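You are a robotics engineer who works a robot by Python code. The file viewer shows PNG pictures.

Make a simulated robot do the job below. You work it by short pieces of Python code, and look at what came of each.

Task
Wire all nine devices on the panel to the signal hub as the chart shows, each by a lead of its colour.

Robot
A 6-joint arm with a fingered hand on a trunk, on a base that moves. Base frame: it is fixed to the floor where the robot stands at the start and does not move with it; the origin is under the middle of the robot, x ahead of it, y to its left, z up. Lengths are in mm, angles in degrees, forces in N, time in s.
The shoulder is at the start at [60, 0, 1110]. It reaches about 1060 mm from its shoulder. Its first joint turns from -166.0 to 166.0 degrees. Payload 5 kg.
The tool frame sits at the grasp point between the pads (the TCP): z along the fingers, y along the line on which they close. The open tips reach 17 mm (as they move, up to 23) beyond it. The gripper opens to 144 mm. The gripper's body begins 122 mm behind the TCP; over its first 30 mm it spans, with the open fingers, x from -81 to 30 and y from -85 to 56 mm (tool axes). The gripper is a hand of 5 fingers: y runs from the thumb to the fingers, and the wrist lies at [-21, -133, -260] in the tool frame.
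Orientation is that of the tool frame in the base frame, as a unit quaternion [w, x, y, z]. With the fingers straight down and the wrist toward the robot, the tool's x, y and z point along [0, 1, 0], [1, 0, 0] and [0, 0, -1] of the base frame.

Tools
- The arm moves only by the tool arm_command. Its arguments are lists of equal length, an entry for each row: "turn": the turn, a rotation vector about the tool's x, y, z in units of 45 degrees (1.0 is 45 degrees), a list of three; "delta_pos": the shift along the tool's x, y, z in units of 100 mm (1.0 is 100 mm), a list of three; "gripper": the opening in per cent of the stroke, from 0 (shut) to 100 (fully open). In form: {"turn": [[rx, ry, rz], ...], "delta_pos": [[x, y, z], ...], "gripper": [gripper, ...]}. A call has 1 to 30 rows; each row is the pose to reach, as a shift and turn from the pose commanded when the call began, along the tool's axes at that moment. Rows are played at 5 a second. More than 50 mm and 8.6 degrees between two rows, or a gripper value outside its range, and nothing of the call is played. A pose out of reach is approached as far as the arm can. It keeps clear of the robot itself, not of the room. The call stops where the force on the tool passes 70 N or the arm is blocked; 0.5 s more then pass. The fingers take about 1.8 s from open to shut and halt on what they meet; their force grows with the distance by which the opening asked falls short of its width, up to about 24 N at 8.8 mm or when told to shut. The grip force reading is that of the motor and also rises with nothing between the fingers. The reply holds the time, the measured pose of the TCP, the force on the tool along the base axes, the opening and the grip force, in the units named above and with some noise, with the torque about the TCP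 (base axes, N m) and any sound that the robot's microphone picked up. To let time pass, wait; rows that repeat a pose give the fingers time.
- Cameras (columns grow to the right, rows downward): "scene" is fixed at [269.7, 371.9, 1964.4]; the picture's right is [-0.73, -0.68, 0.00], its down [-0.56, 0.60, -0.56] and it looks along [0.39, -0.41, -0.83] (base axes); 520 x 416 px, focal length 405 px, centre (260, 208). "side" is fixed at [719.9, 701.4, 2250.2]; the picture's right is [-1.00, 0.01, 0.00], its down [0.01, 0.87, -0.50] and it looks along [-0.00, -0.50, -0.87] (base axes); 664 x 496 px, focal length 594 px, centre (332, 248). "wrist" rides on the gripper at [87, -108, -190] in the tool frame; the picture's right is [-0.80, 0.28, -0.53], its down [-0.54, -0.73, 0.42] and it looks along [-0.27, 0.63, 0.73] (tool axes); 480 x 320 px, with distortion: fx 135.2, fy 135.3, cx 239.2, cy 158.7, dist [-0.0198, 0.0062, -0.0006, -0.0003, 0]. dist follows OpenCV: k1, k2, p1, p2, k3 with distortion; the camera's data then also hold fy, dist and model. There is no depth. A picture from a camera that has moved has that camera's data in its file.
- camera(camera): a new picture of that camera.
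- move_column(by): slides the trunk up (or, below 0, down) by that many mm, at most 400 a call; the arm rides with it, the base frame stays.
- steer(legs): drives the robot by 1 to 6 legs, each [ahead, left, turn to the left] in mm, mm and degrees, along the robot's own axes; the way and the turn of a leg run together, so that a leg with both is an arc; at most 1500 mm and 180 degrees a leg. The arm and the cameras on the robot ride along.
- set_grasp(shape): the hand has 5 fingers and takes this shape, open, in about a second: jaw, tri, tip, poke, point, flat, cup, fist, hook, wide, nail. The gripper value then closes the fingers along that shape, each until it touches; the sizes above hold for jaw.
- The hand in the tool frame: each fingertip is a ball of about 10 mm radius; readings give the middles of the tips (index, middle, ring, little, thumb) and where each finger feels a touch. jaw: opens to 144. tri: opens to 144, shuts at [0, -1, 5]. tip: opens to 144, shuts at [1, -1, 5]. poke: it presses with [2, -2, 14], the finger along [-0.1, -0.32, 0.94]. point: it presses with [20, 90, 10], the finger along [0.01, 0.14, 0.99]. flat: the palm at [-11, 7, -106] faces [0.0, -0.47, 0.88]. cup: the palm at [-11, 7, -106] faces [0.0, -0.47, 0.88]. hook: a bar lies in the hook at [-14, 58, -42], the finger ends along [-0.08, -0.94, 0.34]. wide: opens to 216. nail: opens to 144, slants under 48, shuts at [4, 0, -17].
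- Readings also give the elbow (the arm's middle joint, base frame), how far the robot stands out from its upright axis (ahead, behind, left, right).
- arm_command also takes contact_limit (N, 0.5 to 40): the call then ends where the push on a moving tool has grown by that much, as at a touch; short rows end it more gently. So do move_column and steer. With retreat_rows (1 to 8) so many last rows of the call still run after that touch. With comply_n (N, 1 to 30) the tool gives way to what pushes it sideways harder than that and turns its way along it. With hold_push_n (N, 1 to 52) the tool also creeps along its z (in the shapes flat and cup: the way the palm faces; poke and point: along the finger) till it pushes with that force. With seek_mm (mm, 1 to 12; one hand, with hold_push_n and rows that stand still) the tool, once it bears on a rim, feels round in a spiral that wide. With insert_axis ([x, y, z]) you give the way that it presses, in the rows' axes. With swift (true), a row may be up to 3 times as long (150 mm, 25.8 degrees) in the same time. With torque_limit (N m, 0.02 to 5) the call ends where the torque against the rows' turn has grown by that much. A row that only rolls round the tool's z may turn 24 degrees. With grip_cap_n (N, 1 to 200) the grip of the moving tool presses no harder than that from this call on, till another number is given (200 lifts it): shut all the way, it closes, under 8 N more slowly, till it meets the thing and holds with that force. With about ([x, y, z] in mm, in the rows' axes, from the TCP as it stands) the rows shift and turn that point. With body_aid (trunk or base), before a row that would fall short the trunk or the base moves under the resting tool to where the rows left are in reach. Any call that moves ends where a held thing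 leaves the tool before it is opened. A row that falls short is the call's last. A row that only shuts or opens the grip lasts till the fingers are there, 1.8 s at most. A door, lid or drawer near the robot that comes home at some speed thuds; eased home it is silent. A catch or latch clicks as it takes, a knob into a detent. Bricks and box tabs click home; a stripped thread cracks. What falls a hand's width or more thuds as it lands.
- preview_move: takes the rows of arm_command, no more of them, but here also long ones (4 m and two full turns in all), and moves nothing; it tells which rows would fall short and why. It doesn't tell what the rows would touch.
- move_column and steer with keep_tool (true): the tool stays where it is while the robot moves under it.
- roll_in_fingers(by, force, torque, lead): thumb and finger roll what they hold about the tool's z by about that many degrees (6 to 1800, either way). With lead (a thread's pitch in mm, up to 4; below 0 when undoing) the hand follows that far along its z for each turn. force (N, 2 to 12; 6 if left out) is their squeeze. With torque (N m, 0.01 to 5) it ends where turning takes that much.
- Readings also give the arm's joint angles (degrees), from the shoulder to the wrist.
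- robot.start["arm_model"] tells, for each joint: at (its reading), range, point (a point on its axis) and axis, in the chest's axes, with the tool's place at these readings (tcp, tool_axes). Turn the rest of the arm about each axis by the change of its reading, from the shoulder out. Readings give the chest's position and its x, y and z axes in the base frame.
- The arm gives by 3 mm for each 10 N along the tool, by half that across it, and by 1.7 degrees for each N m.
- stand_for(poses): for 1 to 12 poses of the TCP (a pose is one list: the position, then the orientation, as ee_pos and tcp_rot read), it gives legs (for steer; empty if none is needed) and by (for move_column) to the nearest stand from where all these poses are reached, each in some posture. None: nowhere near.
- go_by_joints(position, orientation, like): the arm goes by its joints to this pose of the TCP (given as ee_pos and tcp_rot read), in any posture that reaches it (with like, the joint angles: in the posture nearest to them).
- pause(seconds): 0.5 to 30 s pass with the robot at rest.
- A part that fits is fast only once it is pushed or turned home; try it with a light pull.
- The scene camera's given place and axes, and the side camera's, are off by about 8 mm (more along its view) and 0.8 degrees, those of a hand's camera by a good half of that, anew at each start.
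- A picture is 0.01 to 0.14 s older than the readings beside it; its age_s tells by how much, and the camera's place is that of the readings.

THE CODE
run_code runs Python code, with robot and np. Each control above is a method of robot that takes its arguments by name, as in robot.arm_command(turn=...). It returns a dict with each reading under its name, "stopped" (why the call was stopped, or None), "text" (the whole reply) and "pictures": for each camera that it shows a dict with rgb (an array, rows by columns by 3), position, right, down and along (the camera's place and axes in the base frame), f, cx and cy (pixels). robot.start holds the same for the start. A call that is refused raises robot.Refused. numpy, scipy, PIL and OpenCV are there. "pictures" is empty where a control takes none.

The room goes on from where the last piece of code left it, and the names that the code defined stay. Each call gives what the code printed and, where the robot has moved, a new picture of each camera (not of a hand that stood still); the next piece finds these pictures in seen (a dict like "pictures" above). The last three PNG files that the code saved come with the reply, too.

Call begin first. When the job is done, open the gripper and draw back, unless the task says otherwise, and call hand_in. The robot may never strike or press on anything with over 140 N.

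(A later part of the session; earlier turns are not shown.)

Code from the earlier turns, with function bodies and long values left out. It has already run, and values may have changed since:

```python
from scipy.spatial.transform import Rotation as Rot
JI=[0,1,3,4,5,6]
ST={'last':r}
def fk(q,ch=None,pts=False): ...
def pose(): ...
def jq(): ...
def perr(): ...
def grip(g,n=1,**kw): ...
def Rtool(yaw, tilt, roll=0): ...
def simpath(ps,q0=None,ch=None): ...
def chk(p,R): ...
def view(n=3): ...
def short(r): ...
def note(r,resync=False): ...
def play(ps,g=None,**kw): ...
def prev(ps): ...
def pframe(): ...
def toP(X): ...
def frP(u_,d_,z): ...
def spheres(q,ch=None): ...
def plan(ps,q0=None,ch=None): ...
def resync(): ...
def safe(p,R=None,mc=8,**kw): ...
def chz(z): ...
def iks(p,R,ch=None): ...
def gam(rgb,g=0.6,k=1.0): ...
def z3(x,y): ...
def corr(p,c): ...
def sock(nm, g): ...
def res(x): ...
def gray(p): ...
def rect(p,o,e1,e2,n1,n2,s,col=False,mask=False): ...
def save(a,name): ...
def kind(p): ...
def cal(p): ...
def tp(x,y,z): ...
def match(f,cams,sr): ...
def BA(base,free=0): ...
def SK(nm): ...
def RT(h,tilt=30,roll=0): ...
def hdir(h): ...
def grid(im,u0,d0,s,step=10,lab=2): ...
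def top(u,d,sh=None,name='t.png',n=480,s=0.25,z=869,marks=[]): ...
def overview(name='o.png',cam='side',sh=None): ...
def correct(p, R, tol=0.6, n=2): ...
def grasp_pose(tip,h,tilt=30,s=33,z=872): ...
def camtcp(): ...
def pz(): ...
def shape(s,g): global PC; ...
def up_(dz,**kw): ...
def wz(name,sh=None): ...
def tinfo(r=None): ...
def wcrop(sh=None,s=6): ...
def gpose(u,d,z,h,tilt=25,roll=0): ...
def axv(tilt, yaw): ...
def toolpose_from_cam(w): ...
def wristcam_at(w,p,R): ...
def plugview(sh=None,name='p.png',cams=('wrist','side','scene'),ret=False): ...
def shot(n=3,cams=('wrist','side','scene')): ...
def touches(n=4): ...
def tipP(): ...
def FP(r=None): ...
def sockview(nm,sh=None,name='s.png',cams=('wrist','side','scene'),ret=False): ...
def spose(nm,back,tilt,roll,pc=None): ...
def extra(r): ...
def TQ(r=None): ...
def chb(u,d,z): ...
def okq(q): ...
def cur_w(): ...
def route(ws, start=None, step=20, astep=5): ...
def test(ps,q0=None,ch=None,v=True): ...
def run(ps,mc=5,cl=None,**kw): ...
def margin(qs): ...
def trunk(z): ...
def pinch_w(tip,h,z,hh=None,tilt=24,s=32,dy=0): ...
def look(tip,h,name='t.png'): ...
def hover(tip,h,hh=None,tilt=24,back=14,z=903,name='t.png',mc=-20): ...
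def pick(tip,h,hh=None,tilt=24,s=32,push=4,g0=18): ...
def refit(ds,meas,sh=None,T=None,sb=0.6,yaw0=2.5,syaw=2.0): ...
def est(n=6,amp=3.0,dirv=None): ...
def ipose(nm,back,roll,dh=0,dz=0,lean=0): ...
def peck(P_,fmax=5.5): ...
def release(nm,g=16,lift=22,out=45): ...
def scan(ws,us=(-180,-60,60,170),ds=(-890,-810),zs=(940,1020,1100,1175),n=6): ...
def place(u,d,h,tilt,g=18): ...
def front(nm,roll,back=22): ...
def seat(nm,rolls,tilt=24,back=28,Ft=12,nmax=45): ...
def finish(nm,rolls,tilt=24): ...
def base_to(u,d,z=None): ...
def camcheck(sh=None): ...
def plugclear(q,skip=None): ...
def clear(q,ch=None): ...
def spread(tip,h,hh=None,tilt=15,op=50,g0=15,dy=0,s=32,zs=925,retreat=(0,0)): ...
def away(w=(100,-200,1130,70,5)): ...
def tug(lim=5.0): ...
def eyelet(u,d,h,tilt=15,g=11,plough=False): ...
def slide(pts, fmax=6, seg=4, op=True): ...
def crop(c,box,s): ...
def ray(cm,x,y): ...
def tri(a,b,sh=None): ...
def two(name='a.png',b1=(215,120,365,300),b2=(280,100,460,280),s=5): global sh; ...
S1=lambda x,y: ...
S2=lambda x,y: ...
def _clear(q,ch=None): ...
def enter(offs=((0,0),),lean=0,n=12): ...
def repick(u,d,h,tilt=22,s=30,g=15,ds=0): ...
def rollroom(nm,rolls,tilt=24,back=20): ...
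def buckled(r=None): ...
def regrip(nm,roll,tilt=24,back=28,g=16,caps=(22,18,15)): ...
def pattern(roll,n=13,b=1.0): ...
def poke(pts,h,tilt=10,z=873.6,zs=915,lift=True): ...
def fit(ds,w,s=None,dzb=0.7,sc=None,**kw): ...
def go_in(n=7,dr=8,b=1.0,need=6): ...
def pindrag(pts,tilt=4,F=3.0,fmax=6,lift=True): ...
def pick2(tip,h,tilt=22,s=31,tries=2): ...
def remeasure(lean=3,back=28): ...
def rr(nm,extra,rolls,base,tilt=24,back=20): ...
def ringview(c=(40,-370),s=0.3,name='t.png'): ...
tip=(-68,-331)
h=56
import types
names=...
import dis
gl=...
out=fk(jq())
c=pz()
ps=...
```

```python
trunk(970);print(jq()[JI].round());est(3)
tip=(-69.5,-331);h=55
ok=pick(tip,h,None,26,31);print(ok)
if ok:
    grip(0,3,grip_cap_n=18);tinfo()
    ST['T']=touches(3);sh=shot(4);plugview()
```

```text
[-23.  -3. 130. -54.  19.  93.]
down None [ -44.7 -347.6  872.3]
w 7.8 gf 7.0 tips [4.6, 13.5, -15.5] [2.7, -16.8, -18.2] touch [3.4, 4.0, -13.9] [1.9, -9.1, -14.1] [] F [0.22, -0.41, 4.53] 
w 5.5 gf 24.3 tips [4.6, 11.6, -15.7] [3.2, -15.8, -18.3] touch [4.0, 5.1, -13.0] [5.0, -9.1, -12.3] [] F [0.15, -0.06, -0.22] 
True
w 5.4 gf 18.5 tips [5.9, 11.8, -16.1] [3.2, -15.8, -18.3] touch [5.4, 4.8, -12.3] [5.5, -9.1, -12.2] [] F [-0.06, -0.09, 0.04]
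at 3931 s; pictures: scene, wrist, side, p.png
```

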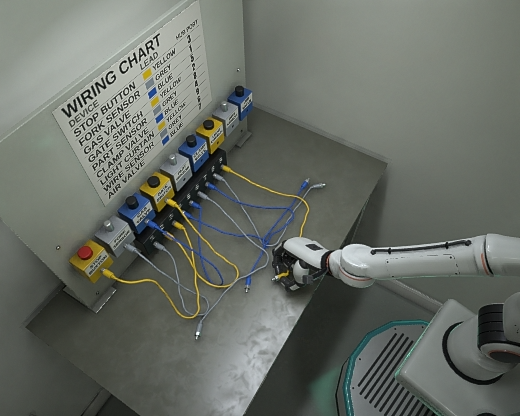

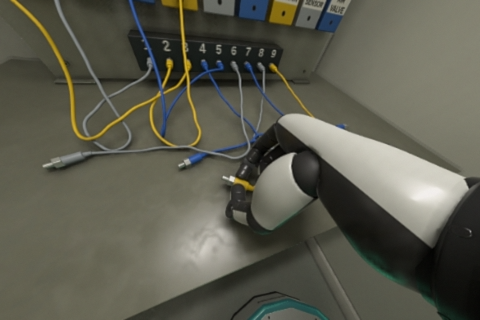

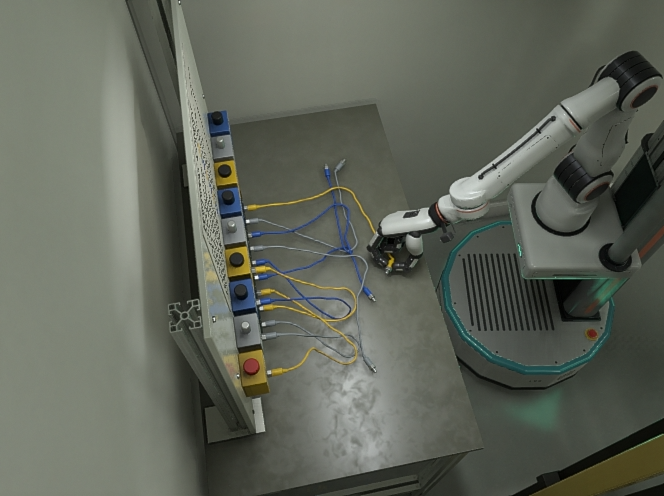

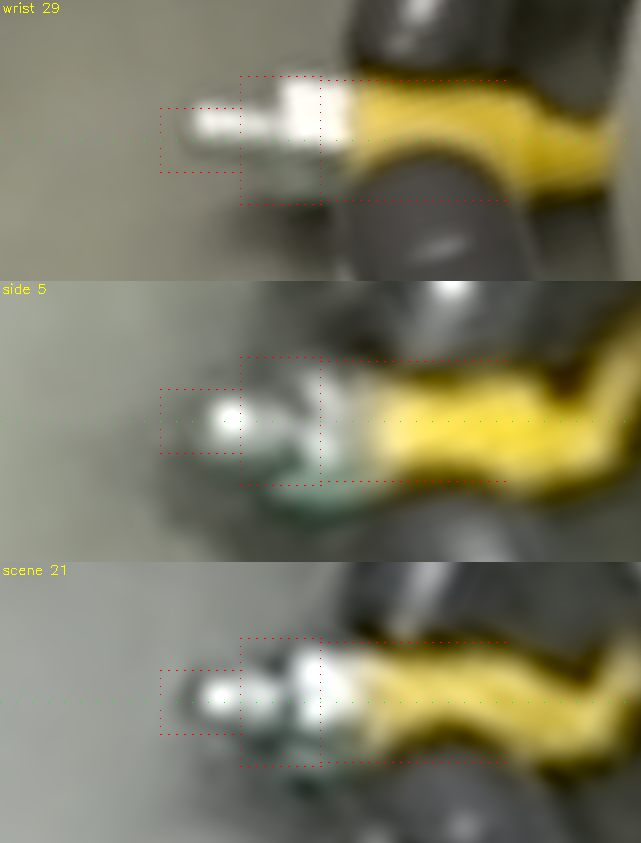

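```python
ps=route([(-44,-348,900,55,26),(0,-335,970,35,26),(110,-290,1030,10,25)],ST['cmd'],step=10,astep=3);test(ps);run(ps,mc=5);tinfo()
trunk(1165)
ps=route([(110,-290,1030,10,25),(160,-170,1055,0,25,15)],ST['cmd'],step=10,astep=3);run(ps,mc=5)
base_to(135,-825,1165)
run(route([(160,-170,1055,0,25,15),(165,-90,1050,0,25,25)],ST['cmd'],step=10,astep=3),mc=5)
front('d7',25)
```

```text
err 0.0 step 4 {'table': 29, 'dev': 275, 'hub': 282, 'chart': 322, 'wall': 364, 'back': 425, 'plugs': 242, 'fence': 499} 
   min [-26.  -4. 102. -63.  17.  98.] max [-19.   4. 129. -56.  67. 101.] end [-19.   4. 102. -63.  67.  99.]
w 4.9 gf 18.0 tips [4.3, 11.5, -16.1] [3.2, -15.8, -18.3] touch [4.5, 4.8, -13.0] [4.9, -8.8, -12.8] [] F [-0.8, -0.6, -0.7] 
base [ 131.7 -822.1    0. ] 0.3  {}
touch [[4.5, 5.1, -13.4], [5.2, -9.1, -12.1]] w 4.9
t 3957.6 p [886.7, -175.0, 1032.4] F [-0.8, -0.3, -0.4] w 4.9 gf 17.7 q [-11.8, 29.4, 0.0, 88.2, -34.9, 53.9, 104.5]  {'mean force': [0.02, 0.34, -0.28], 'touch': [[4.9, 5.6, -13.1], None, None, None, [5.3, -8.7, -12.3]]}
at 3958 s; pictures: scene, wrist, side, p.png
```

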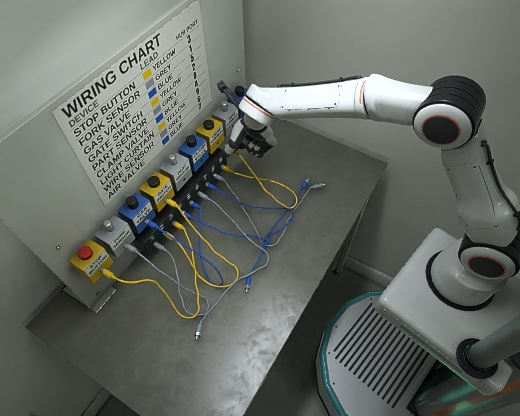

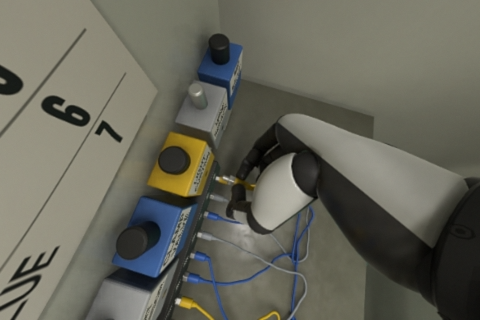

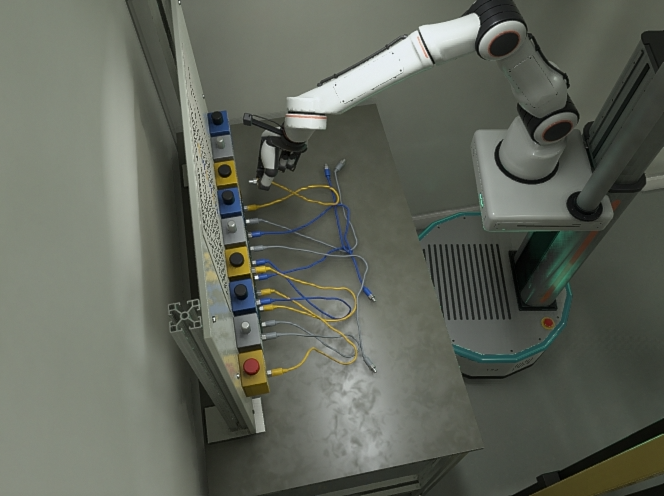

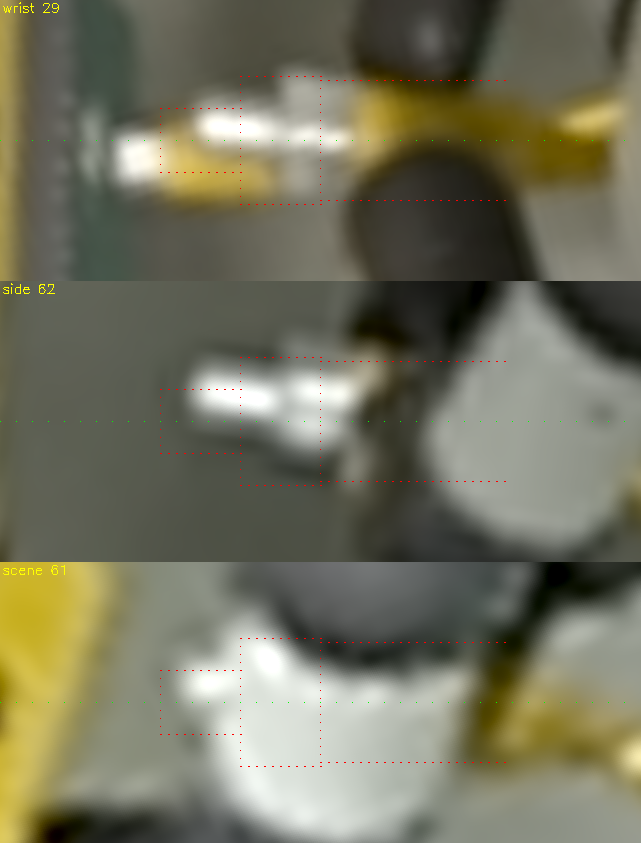

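```python
fit(4.3,[(8,1.9),(19.5,1.0),(26,0.4),(52,-1.5)],[(8,3.1),(19,1.7),(58,-5)],sc=[(5,2.4),(45,-2.0),(58,-5.5)],yaw0=2,syaw=2.5)
plugview()
```

```text
dy,dz [ 0.2 -4.8] bias [ 0.1 -0.  -0.4] tip [30.2 -3.4 -5.6] tilt 15.1 yaw 3.2
at 3958 s; pictures: p.png
```

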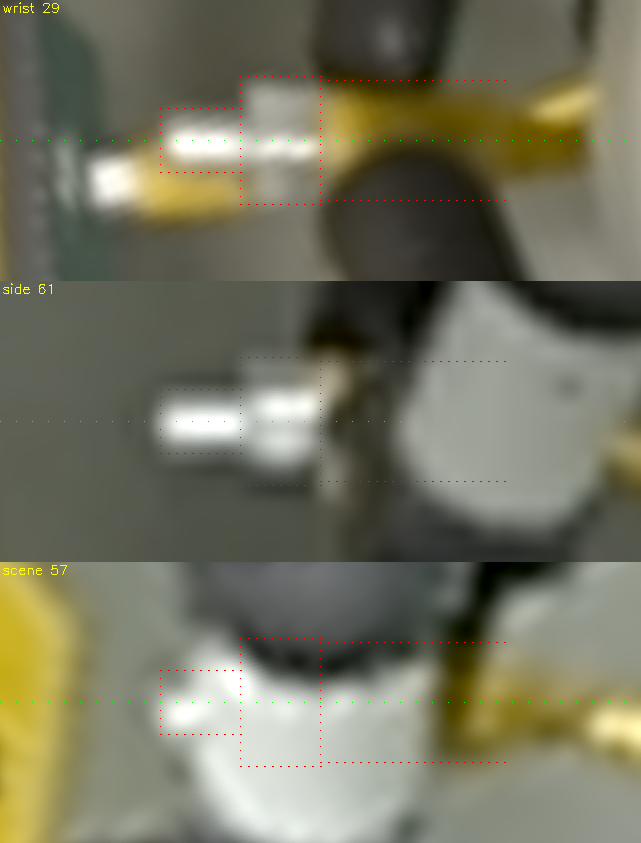

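```python
fit(0,[(4,-0.2),(15,0),(45,0.2)],[(4,-0.5),(15,0.2)],sc=[(3,-1.0),(45,-0.4)],dzb=1.0,yaw0=2,syaw=2.5)
hit=go_in(n=3,b=0.5);print(hit)
```

```text
dy,dz [0.2 0.9] bias [ 0.1  0.3 -0.3] tip [29.9 -3.1 -4.7] tilt 16.4 yaw 2.8
roll 25.0 lean 0 room 11.5
est [ 0.5 -0.7 -0.8]
(-0.03, 0.5) k 6.6 span 4.8 [-0.1  0.4 -0.1  0.4  0.7  1.1  1.8  2.6  3.3  4.3  4.   4.2  5.3  5.7] [-1.6 -5.7  0.4] 4.4
hit True [ 162.9    3.1 1045.4]
w 4.4 gf 18.0 tips [5.2, 12.1, -14.5] [2.0, -15.5, -18.3] touch [4.0, 4.4, -12.6] [5.1, -9.2, -11.4] [] F [-5.91, 0.46, 0.41] 
True
at 3979 s; pictures: scene, wrist, side, s.png
```

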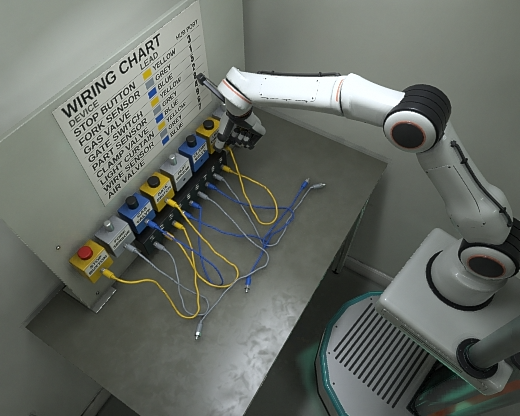

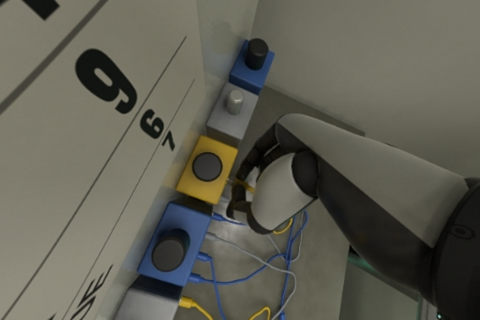

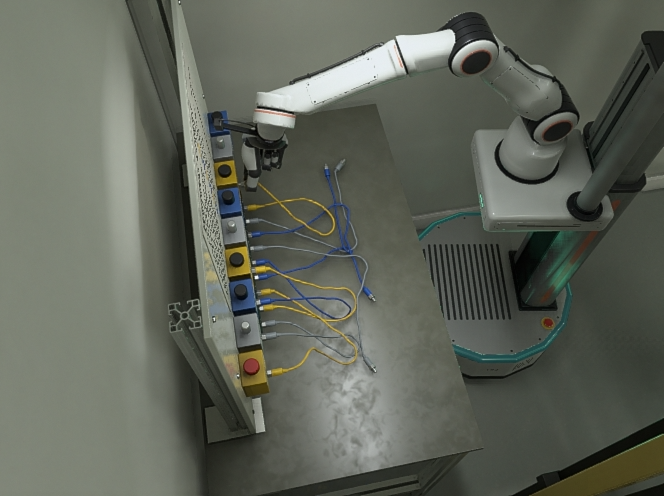

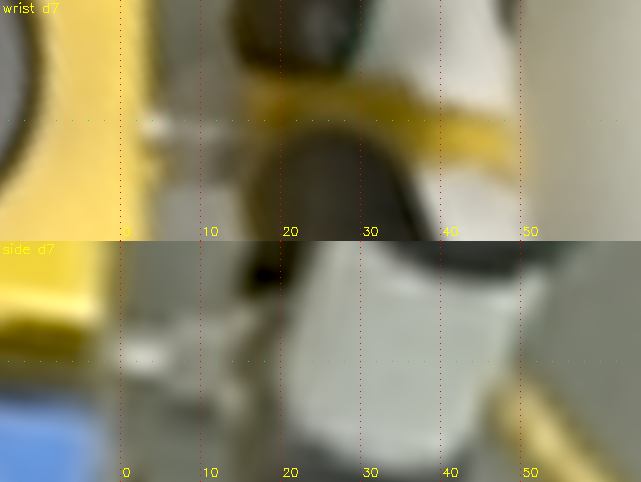

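```python
o=rollroom('d7',[22,32,42])
if min(o.values())>4: finish('d7',[22,32,42])
```

```text
d7 22 0.0 {'dev': 12, 'hub': 55, 'chart': 43, 'plugs': 98, 'table': 166}
d7 32 0.0 {'dev': 12, 'hub': 48, 'chart': 43, 'plugs': 90, 'table': 159}
d7 42 0.0 {'dev': 12, 'hub': 42, 'chart': 44, 'plugs': 83, 'table': 152}
est [-0.7  0.8  0.4]
pre [ 0.3  1.  -0.2] None w 7.5 gf 18.0 tips [5.1, 12.3, -16.1] [2.7, -15.8, -17.7] touch [3.8, 6.3, -15.0] [1.9, -8.2, -15.8] [] F [0.42, 0.1, -0.25] 
22:1.3/3 22:2.6/7 22:3.9/8 32:4.9/10 42:5.4/11 32:5.7/11 22:6.0/12 32:6.1/12 42:6.1/10 32:6.5/12 22:6.6/10 32:7.0/9 42:7.6/10 32:8.2/8 22:9.2/9 SNAP 32:9.9/9 42:10.7/10 32:11.2/11 22:11.5/11
o [ 0.4 11.5  2.5] F [  0.5 -10.9   3.6] w 7.1
tug held 5.6 N at 8.3 mm, push again -11.8 {}
DONE ['d1', 'h1', 'd2', 'h2', 'h3', 'd3', 'h4', 'h5', 'd4', 'h6', 'h7', 'h8', 'h9', 'd7']
at 4029 s; pictures: scene, wrist, side, s.png
```

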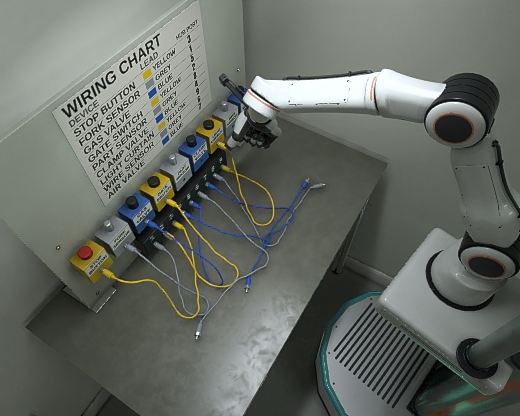

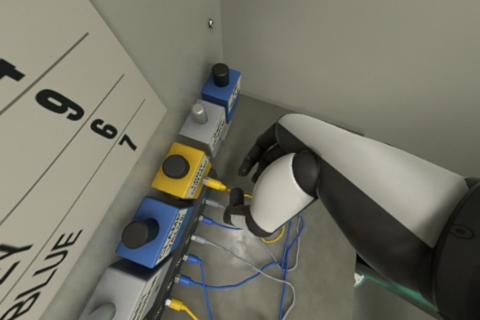

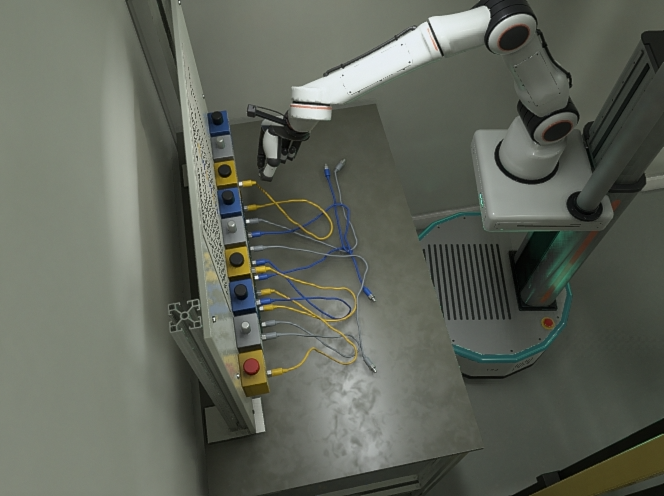

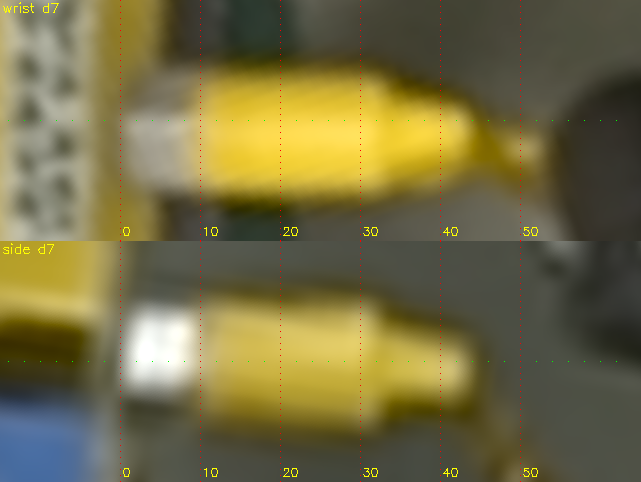

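```python
c=pz();run(route([(c[0]+15,-150,1110,5,22,20),(100,-290,1090,10,22,0)],ST['cmd'],step=25,astep=6),mc=0)
base_to(20,-960,1080)
run(route([(100,-290,1090,10,22,0),(-200,-380,1030,30,22,0)],ST['cmd'],step=25,astep=6),mc=0);est(2)
sh=shot();overview();sh['wrist']=wristcam_at(sh['wrist'],*sh['cmd']);top(-270,-240,sh,n=600,s=0.3)
```

```text
base [  19.2 -964.7    0. ] -0.1  {}
at 4042 s; pictures: scene, wrist, side, o.png, t.png
```

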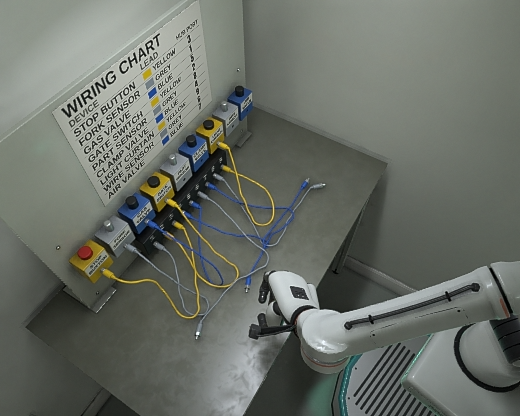

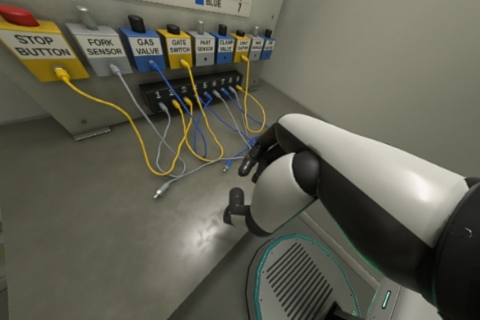

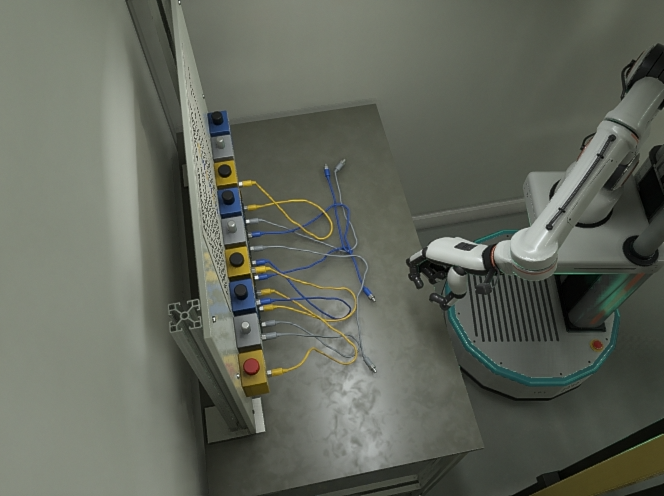

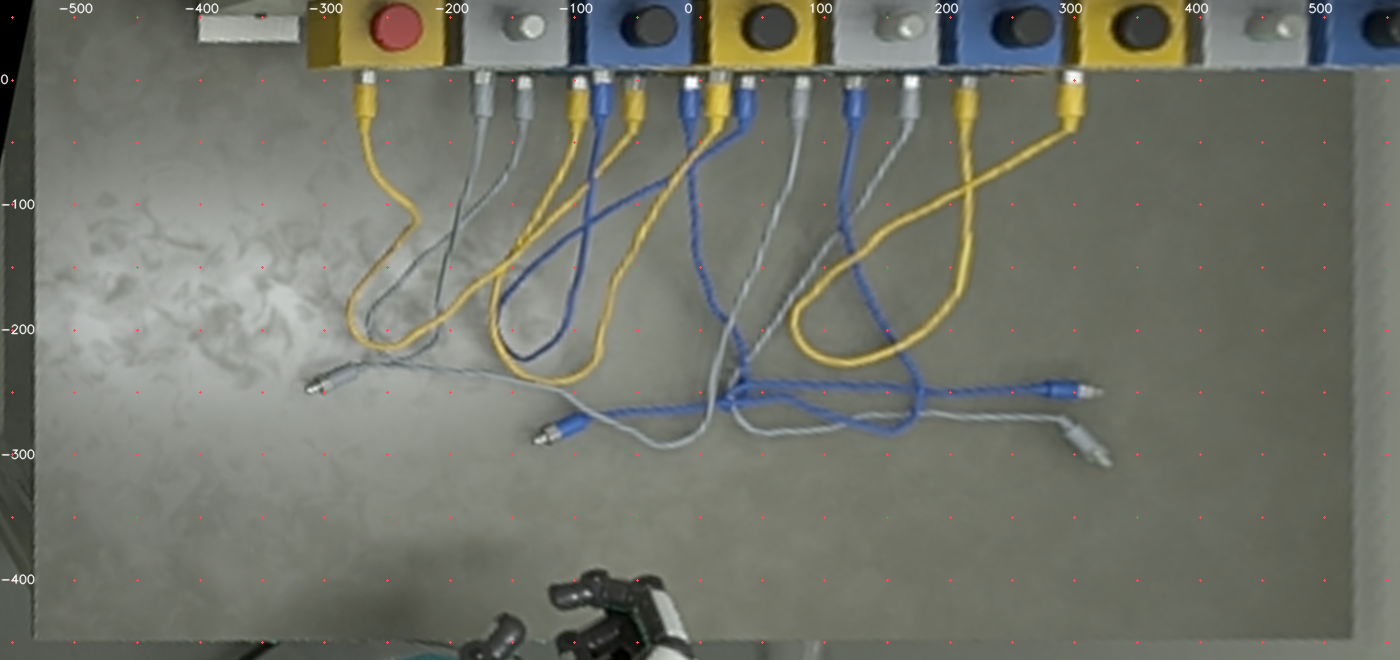

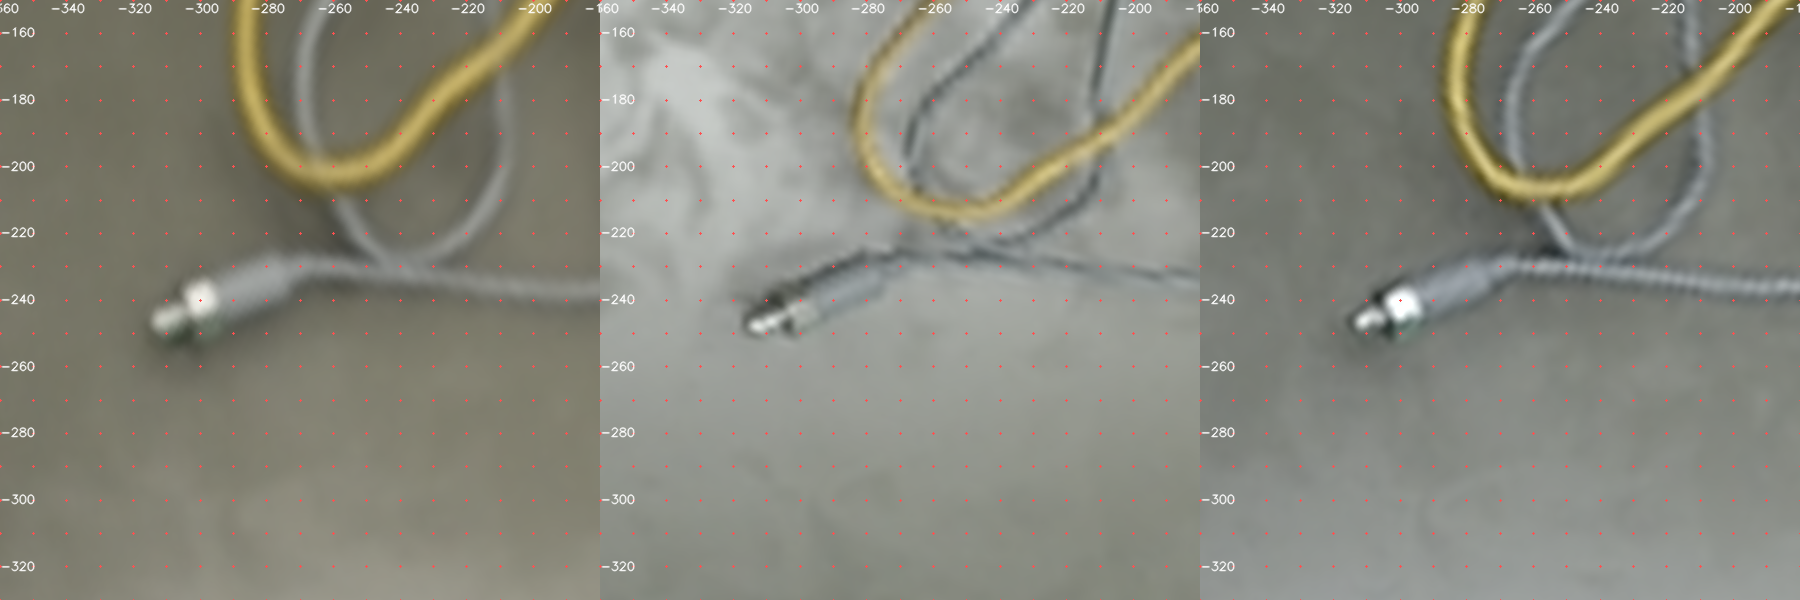

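```python
poke([(-286,-214),(-272,-232),(-263,-255),(-258,-285)],10)
up_(20);shape('nail',18)
run(route([(-230,-370,960,30,22)],ST['cmd'],step=15),mc=0);est(3)
sh=shot();sh['wrist']=wristcam_at(sh['wrist'],*sh['cmd']);top(-260,-280,sh,n=600,s=0.3)
```

```text
poke down [-286.4 -215.2  870.9] None
(-272, -232) [-0.2 -0.4 -0.4] 
(-263, -255) [-0.2 -0.8  0.3] 
(-258, -285) [ 0.4 -0.4  0.1]
at 4072 s; pictures: scene, wrist, side, t.png
```

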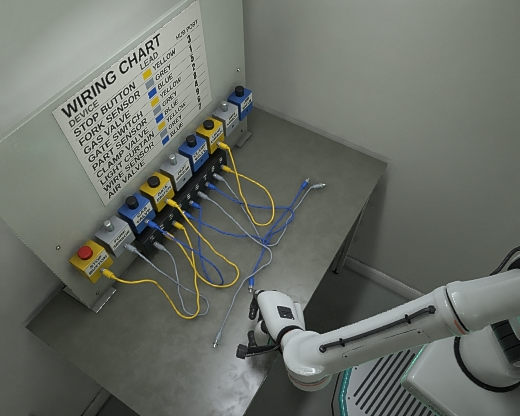

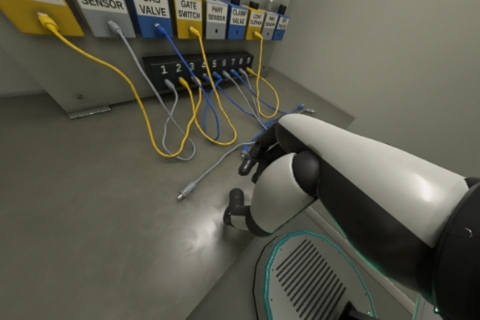

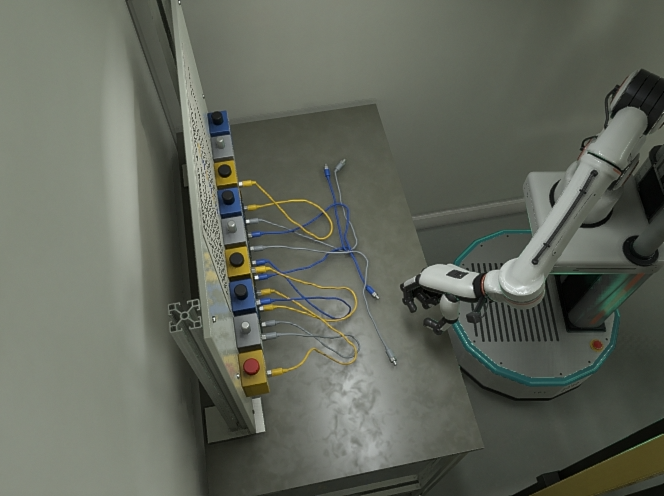

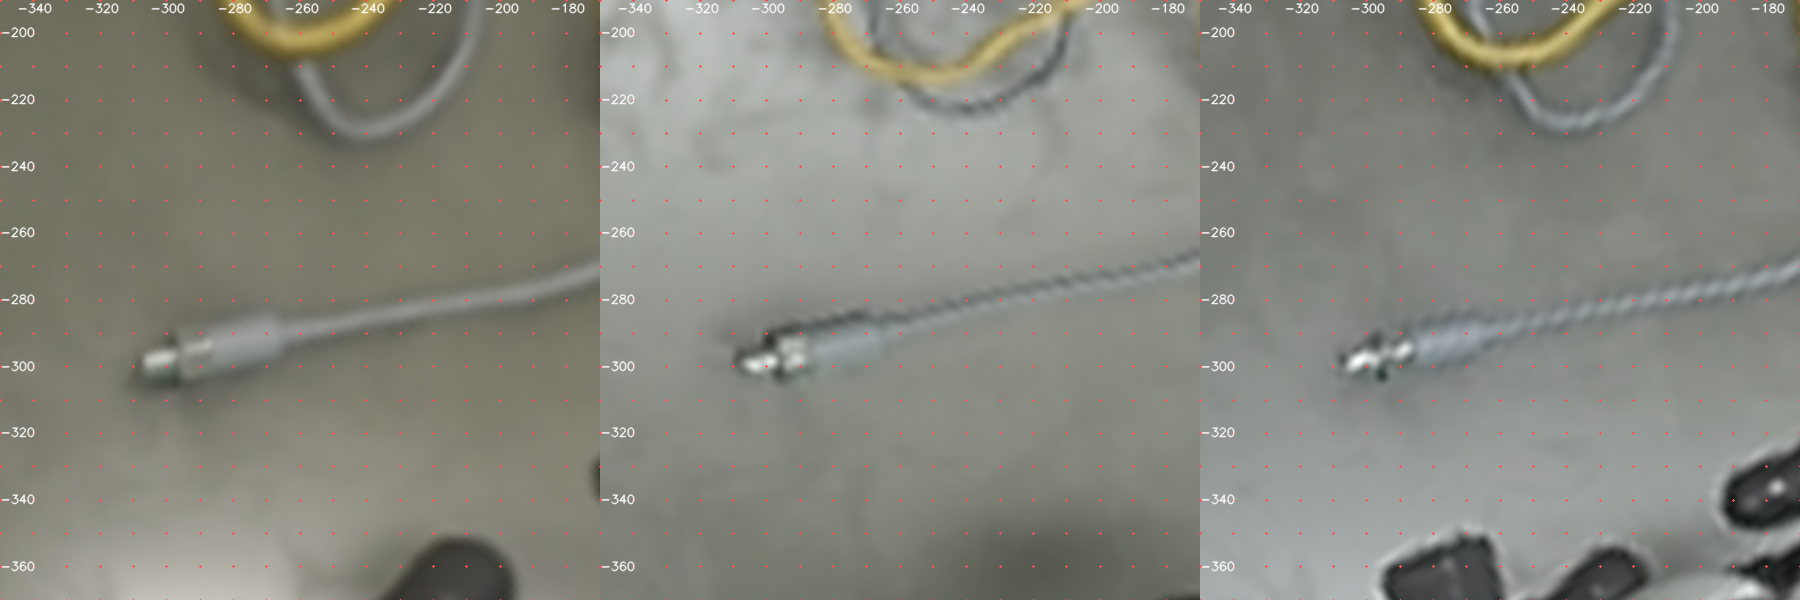

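```python
tip=(-308,-299);h=101.5
trunk(970)
ws=[(-230,-350,950,60,25),pinch_w(tip,h,930,None,26,46,-6),pinch_w(tip,h,903,None,26,46,-6)]
ps=route(ws,ST['cmd'],step=15,astep=3);qs,ok,c=test(ps+route([ws[-1],pinch_w(tip,h,872,None,26,31)]))
if ok: run(ps);est(3);look(tip,h)
else: scan([pinch_w(tip,h,930,None,26,31),pinch_w(tip,h,872,None,26,31)],ds=(-985,-940))
```

```text
err 0.0 step 12 {'table': 8, 'dev': 224, 'hub': 220, 'chart': 267, 'wall': 459, 'back': 370, 'plugs': 169, 'fence': 280} 
   min [-51.   2. 101. -67.  19. -36.] max [-26.  22. 116.  46.  69. 109.] end [-28.  22. 103.  46.  25. -36.]
at 4084 s; pictures: scene, wrist, side, t.png
```

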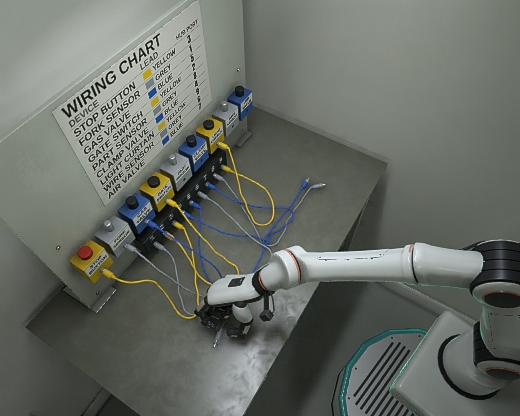

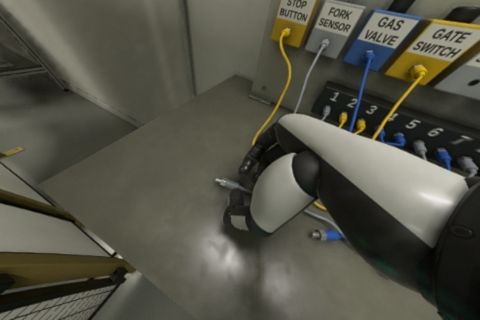

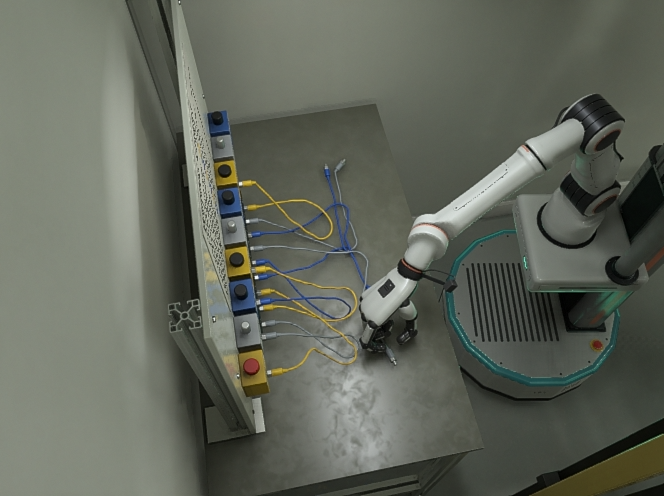

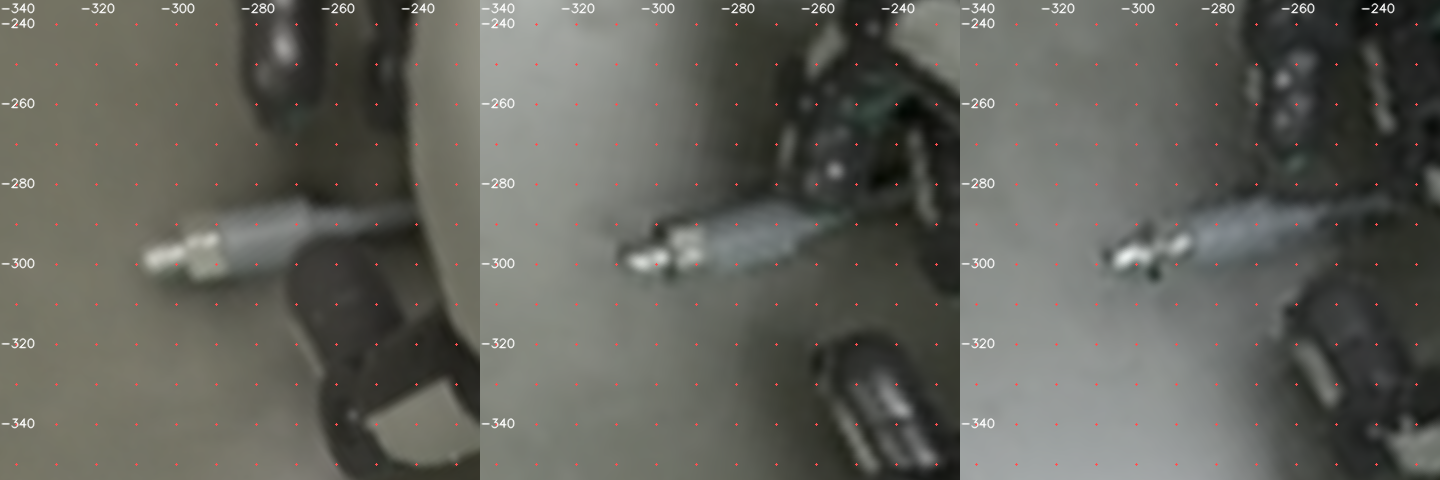

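```python
tip=(-308.5,-299);h=102
ok=pick(tip,h,None,27,31);print(ok)
if ok:
    grip(0,3,grip_cap_n=18);tinfo()
    ps=route([(-275,-297,895,102,27),(-240,-345,930,90,27),(-130,-375,990,55,26),(30,-370,1030,20,25)],ST['cmd'],step=10,astep=3);test(ps);run(ps,mc=5);tinfo()
    sh=shot();overview()
```

```text
down [[-3.0, 16.8, -6.8], None, None, None, None] [-278.8 -291.1  871.4]
w 9.2 gf 6.4 tips [5.4, 12.8, -16.1] [4.6, -18.1, -19.1] touch [1.9, 7.7, -14.3] [1.0, -12.5, -13.3] [] F [-0.3, -0.19, 4.09] 
w 6.6 gf 11.2 tips [5.9, 12.1, -16.2] [3.0, -17.5, -18.1] touch [3.1, 6.5, -13.8] [4.4, -8.7, -14.1] [] F [-0.04, -0.25, 0.02] 
True
w 6.3 gf 8.7 tips [3.3, 13.6, -14.3] [4.0, -17.4, -18.1] touch [2.7, 4.9, -14.6] [3.4, -9.0, -13.9] [] F [0.34, 0.08, -0.26] 
err 0.0 step 10 {'table': 27, 'dev': 230, 'hub': 221, 'chart': 268, 'wall': 431, 'back': 371, 'plugs': 171, 'fence': 371} 
   min [-32. -12. 102. -61.  18. -35.] max [-23.  21. 124.  44.  61.  96.] end [-23. -11. 118. -61.  61.  96.]
w 6.8 gf 8.0 tips [4.9, 12.1, -16.3] [4.0, -17.4, -18.1] touch [3.8, 4.4, -13.9] [3.6, -9.7, -14.5] [] F [0.4, -0.3, -0.1]
at 4107 s; pictures: scene, wrist, side, o.png
```

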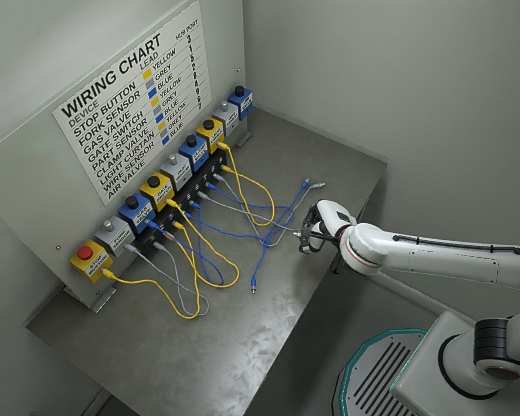

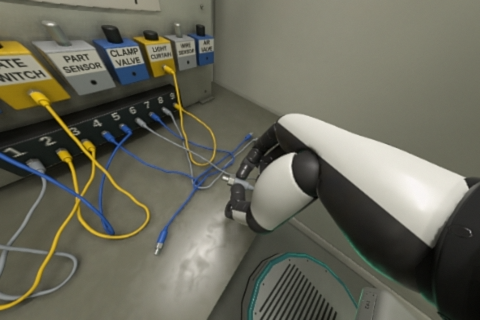

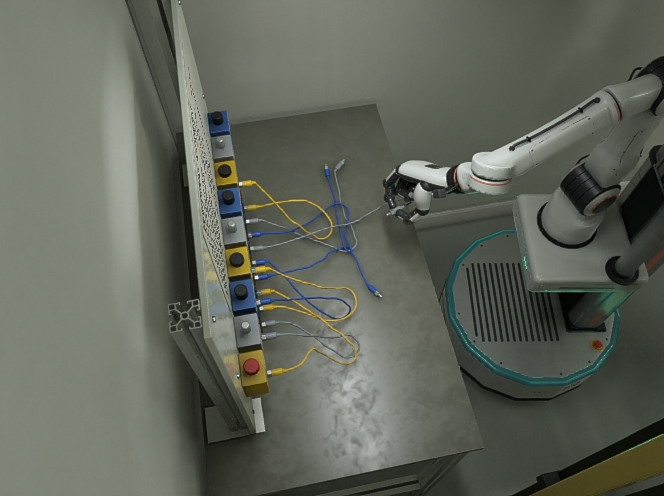

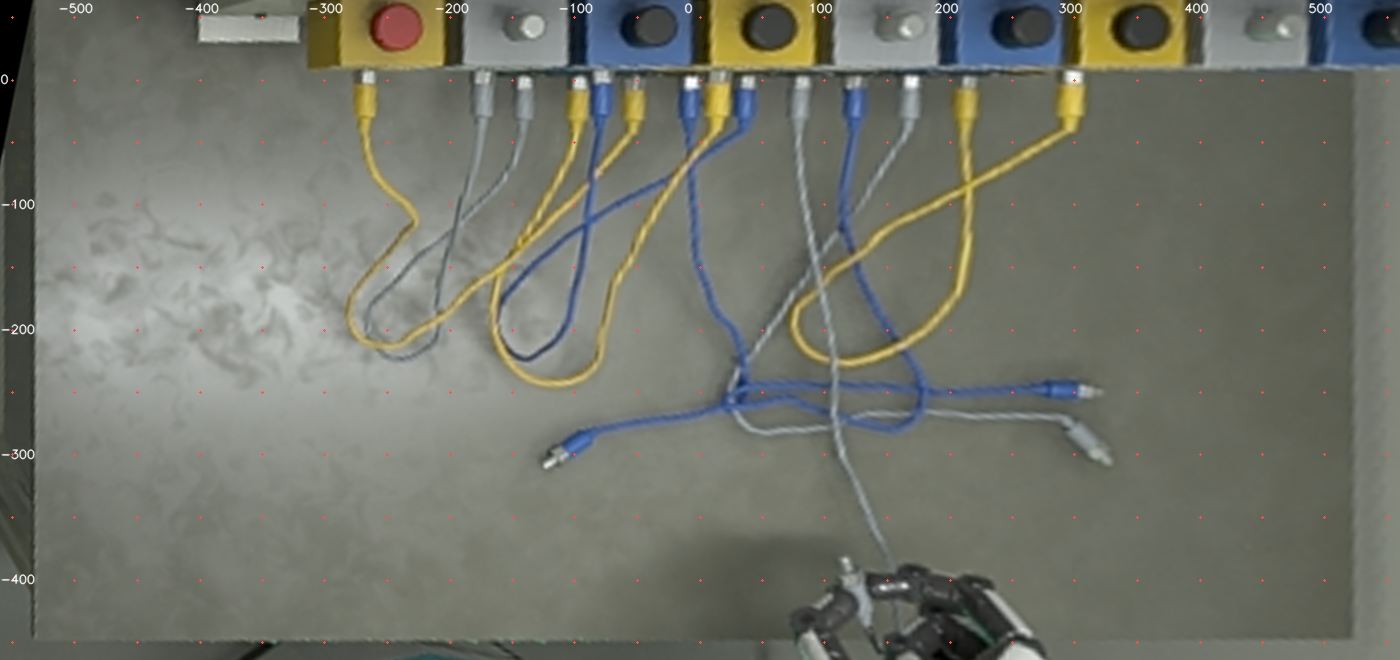

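```python
trunk(1165)
ps=route([(30,-370,1030,20,25),(180,-320,1050,5,25),(245,-190,1055,0,25,15)],ST['cmd'],step=10,astep=3);run(ps,mc=5)
base_to(170,-825,1165)
run(route([(245,-190,1055,0,25,15),(247,-90,1050,0,25,25)],ST['cmd'],step=10,astep=3),mc=5)
front('d8',25)
```

```text
base [ 171.7 -821.4    0. ] -0.2  {}
touch [[3.5, 5.3, -14.0], [4.2, -7.9, -13.8]] w 7.0
t 4134.7 p [905.6, -256.4, 1031.2] F [0.0, 0.2, 0.0] w 7.0 gf 8.0 q [-8.3, 28.7, 0.0, 89.8, -34.0, 50.3, 103.3]  {'mean force': [0.2, -0.03, -0.16], 'touch': [[4.1, 5.7, -14.5], None, None, None, [4.1, -7.8, -14.0]]}
at 4135 s; pictures: scene, wrist, side, p.png
```

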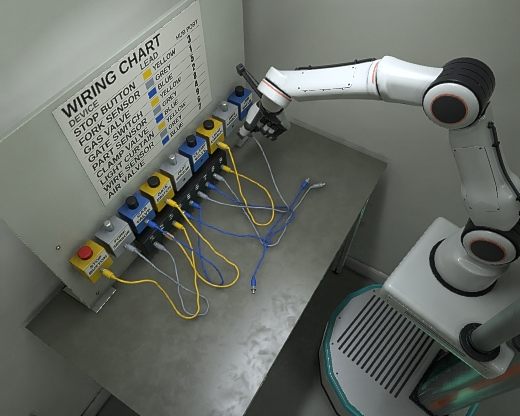

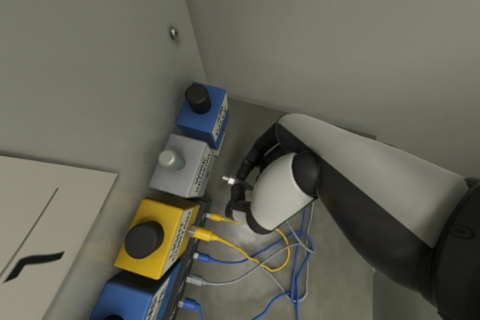

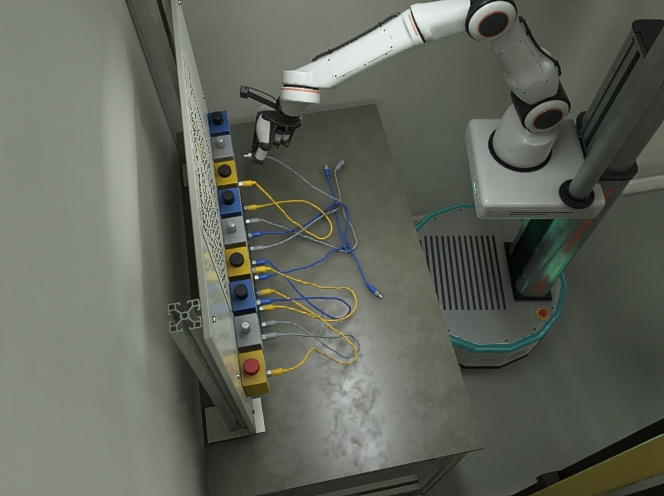

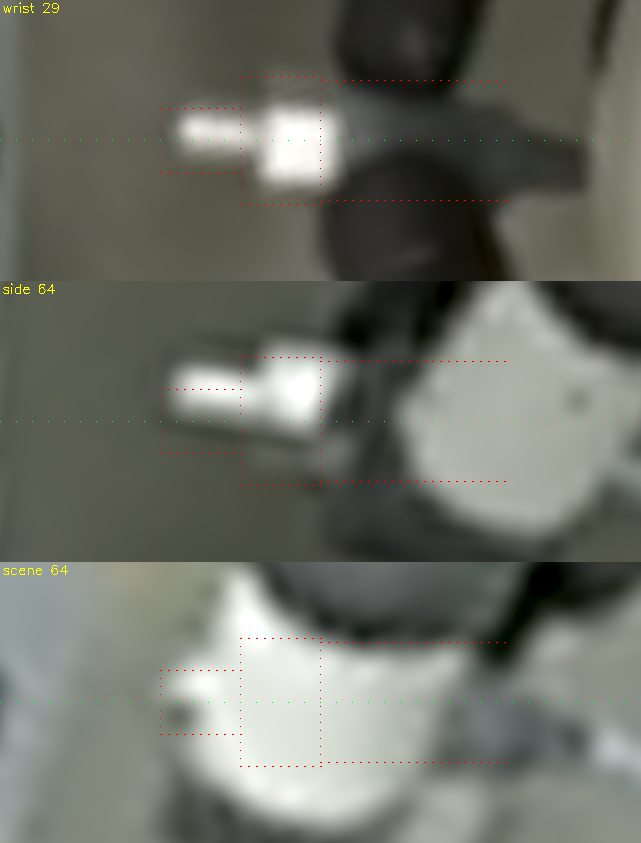

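```python
fit(1.8,[(6,1.5),(17,0.8),(43,-1.7),(52,-2.9)],[(6,3.3),(17,2.3),(55,-4.5)],sc=[(4,2.0),(43,-2.5),(51,-4.3)],yaw0=2,syaw=2.5)
plugview()
hit=go_in(n=3,b=0.5);print(hit)
```

```text
dy,dz [ 0.8 -3.7] bias [-0.1  0.4 -0.3] tip [30.2 -2.4 -4.4] tilt 17.3 yaw 1.6
roll 25.0 lean 0 room 12.9
est [-0.5  0.   0.4]
(-0.03, 0.5) k 6.6 span 4.8 [ 0.2 -0.2 -0.5  0.6  1.3  1.   1.6  3.   3.6  2.9  3.1  5.1  5.2  7.2] [-3.2 -7.2  0.7] 5.0
hit True [ 246.7    6.3 1042.7]
w 5.0 gf 17.8 tips [5.3, 11.9, -15.0] [3.4, -16.1, -17.1] touch [4.1, 5.2, -12.1] [7.9, -9.4, -9.1] [] F [-7.66, 1.81, 0.68] 
True
at 4157 s; pictures: scene, wrist, side, p.png, s.png
```

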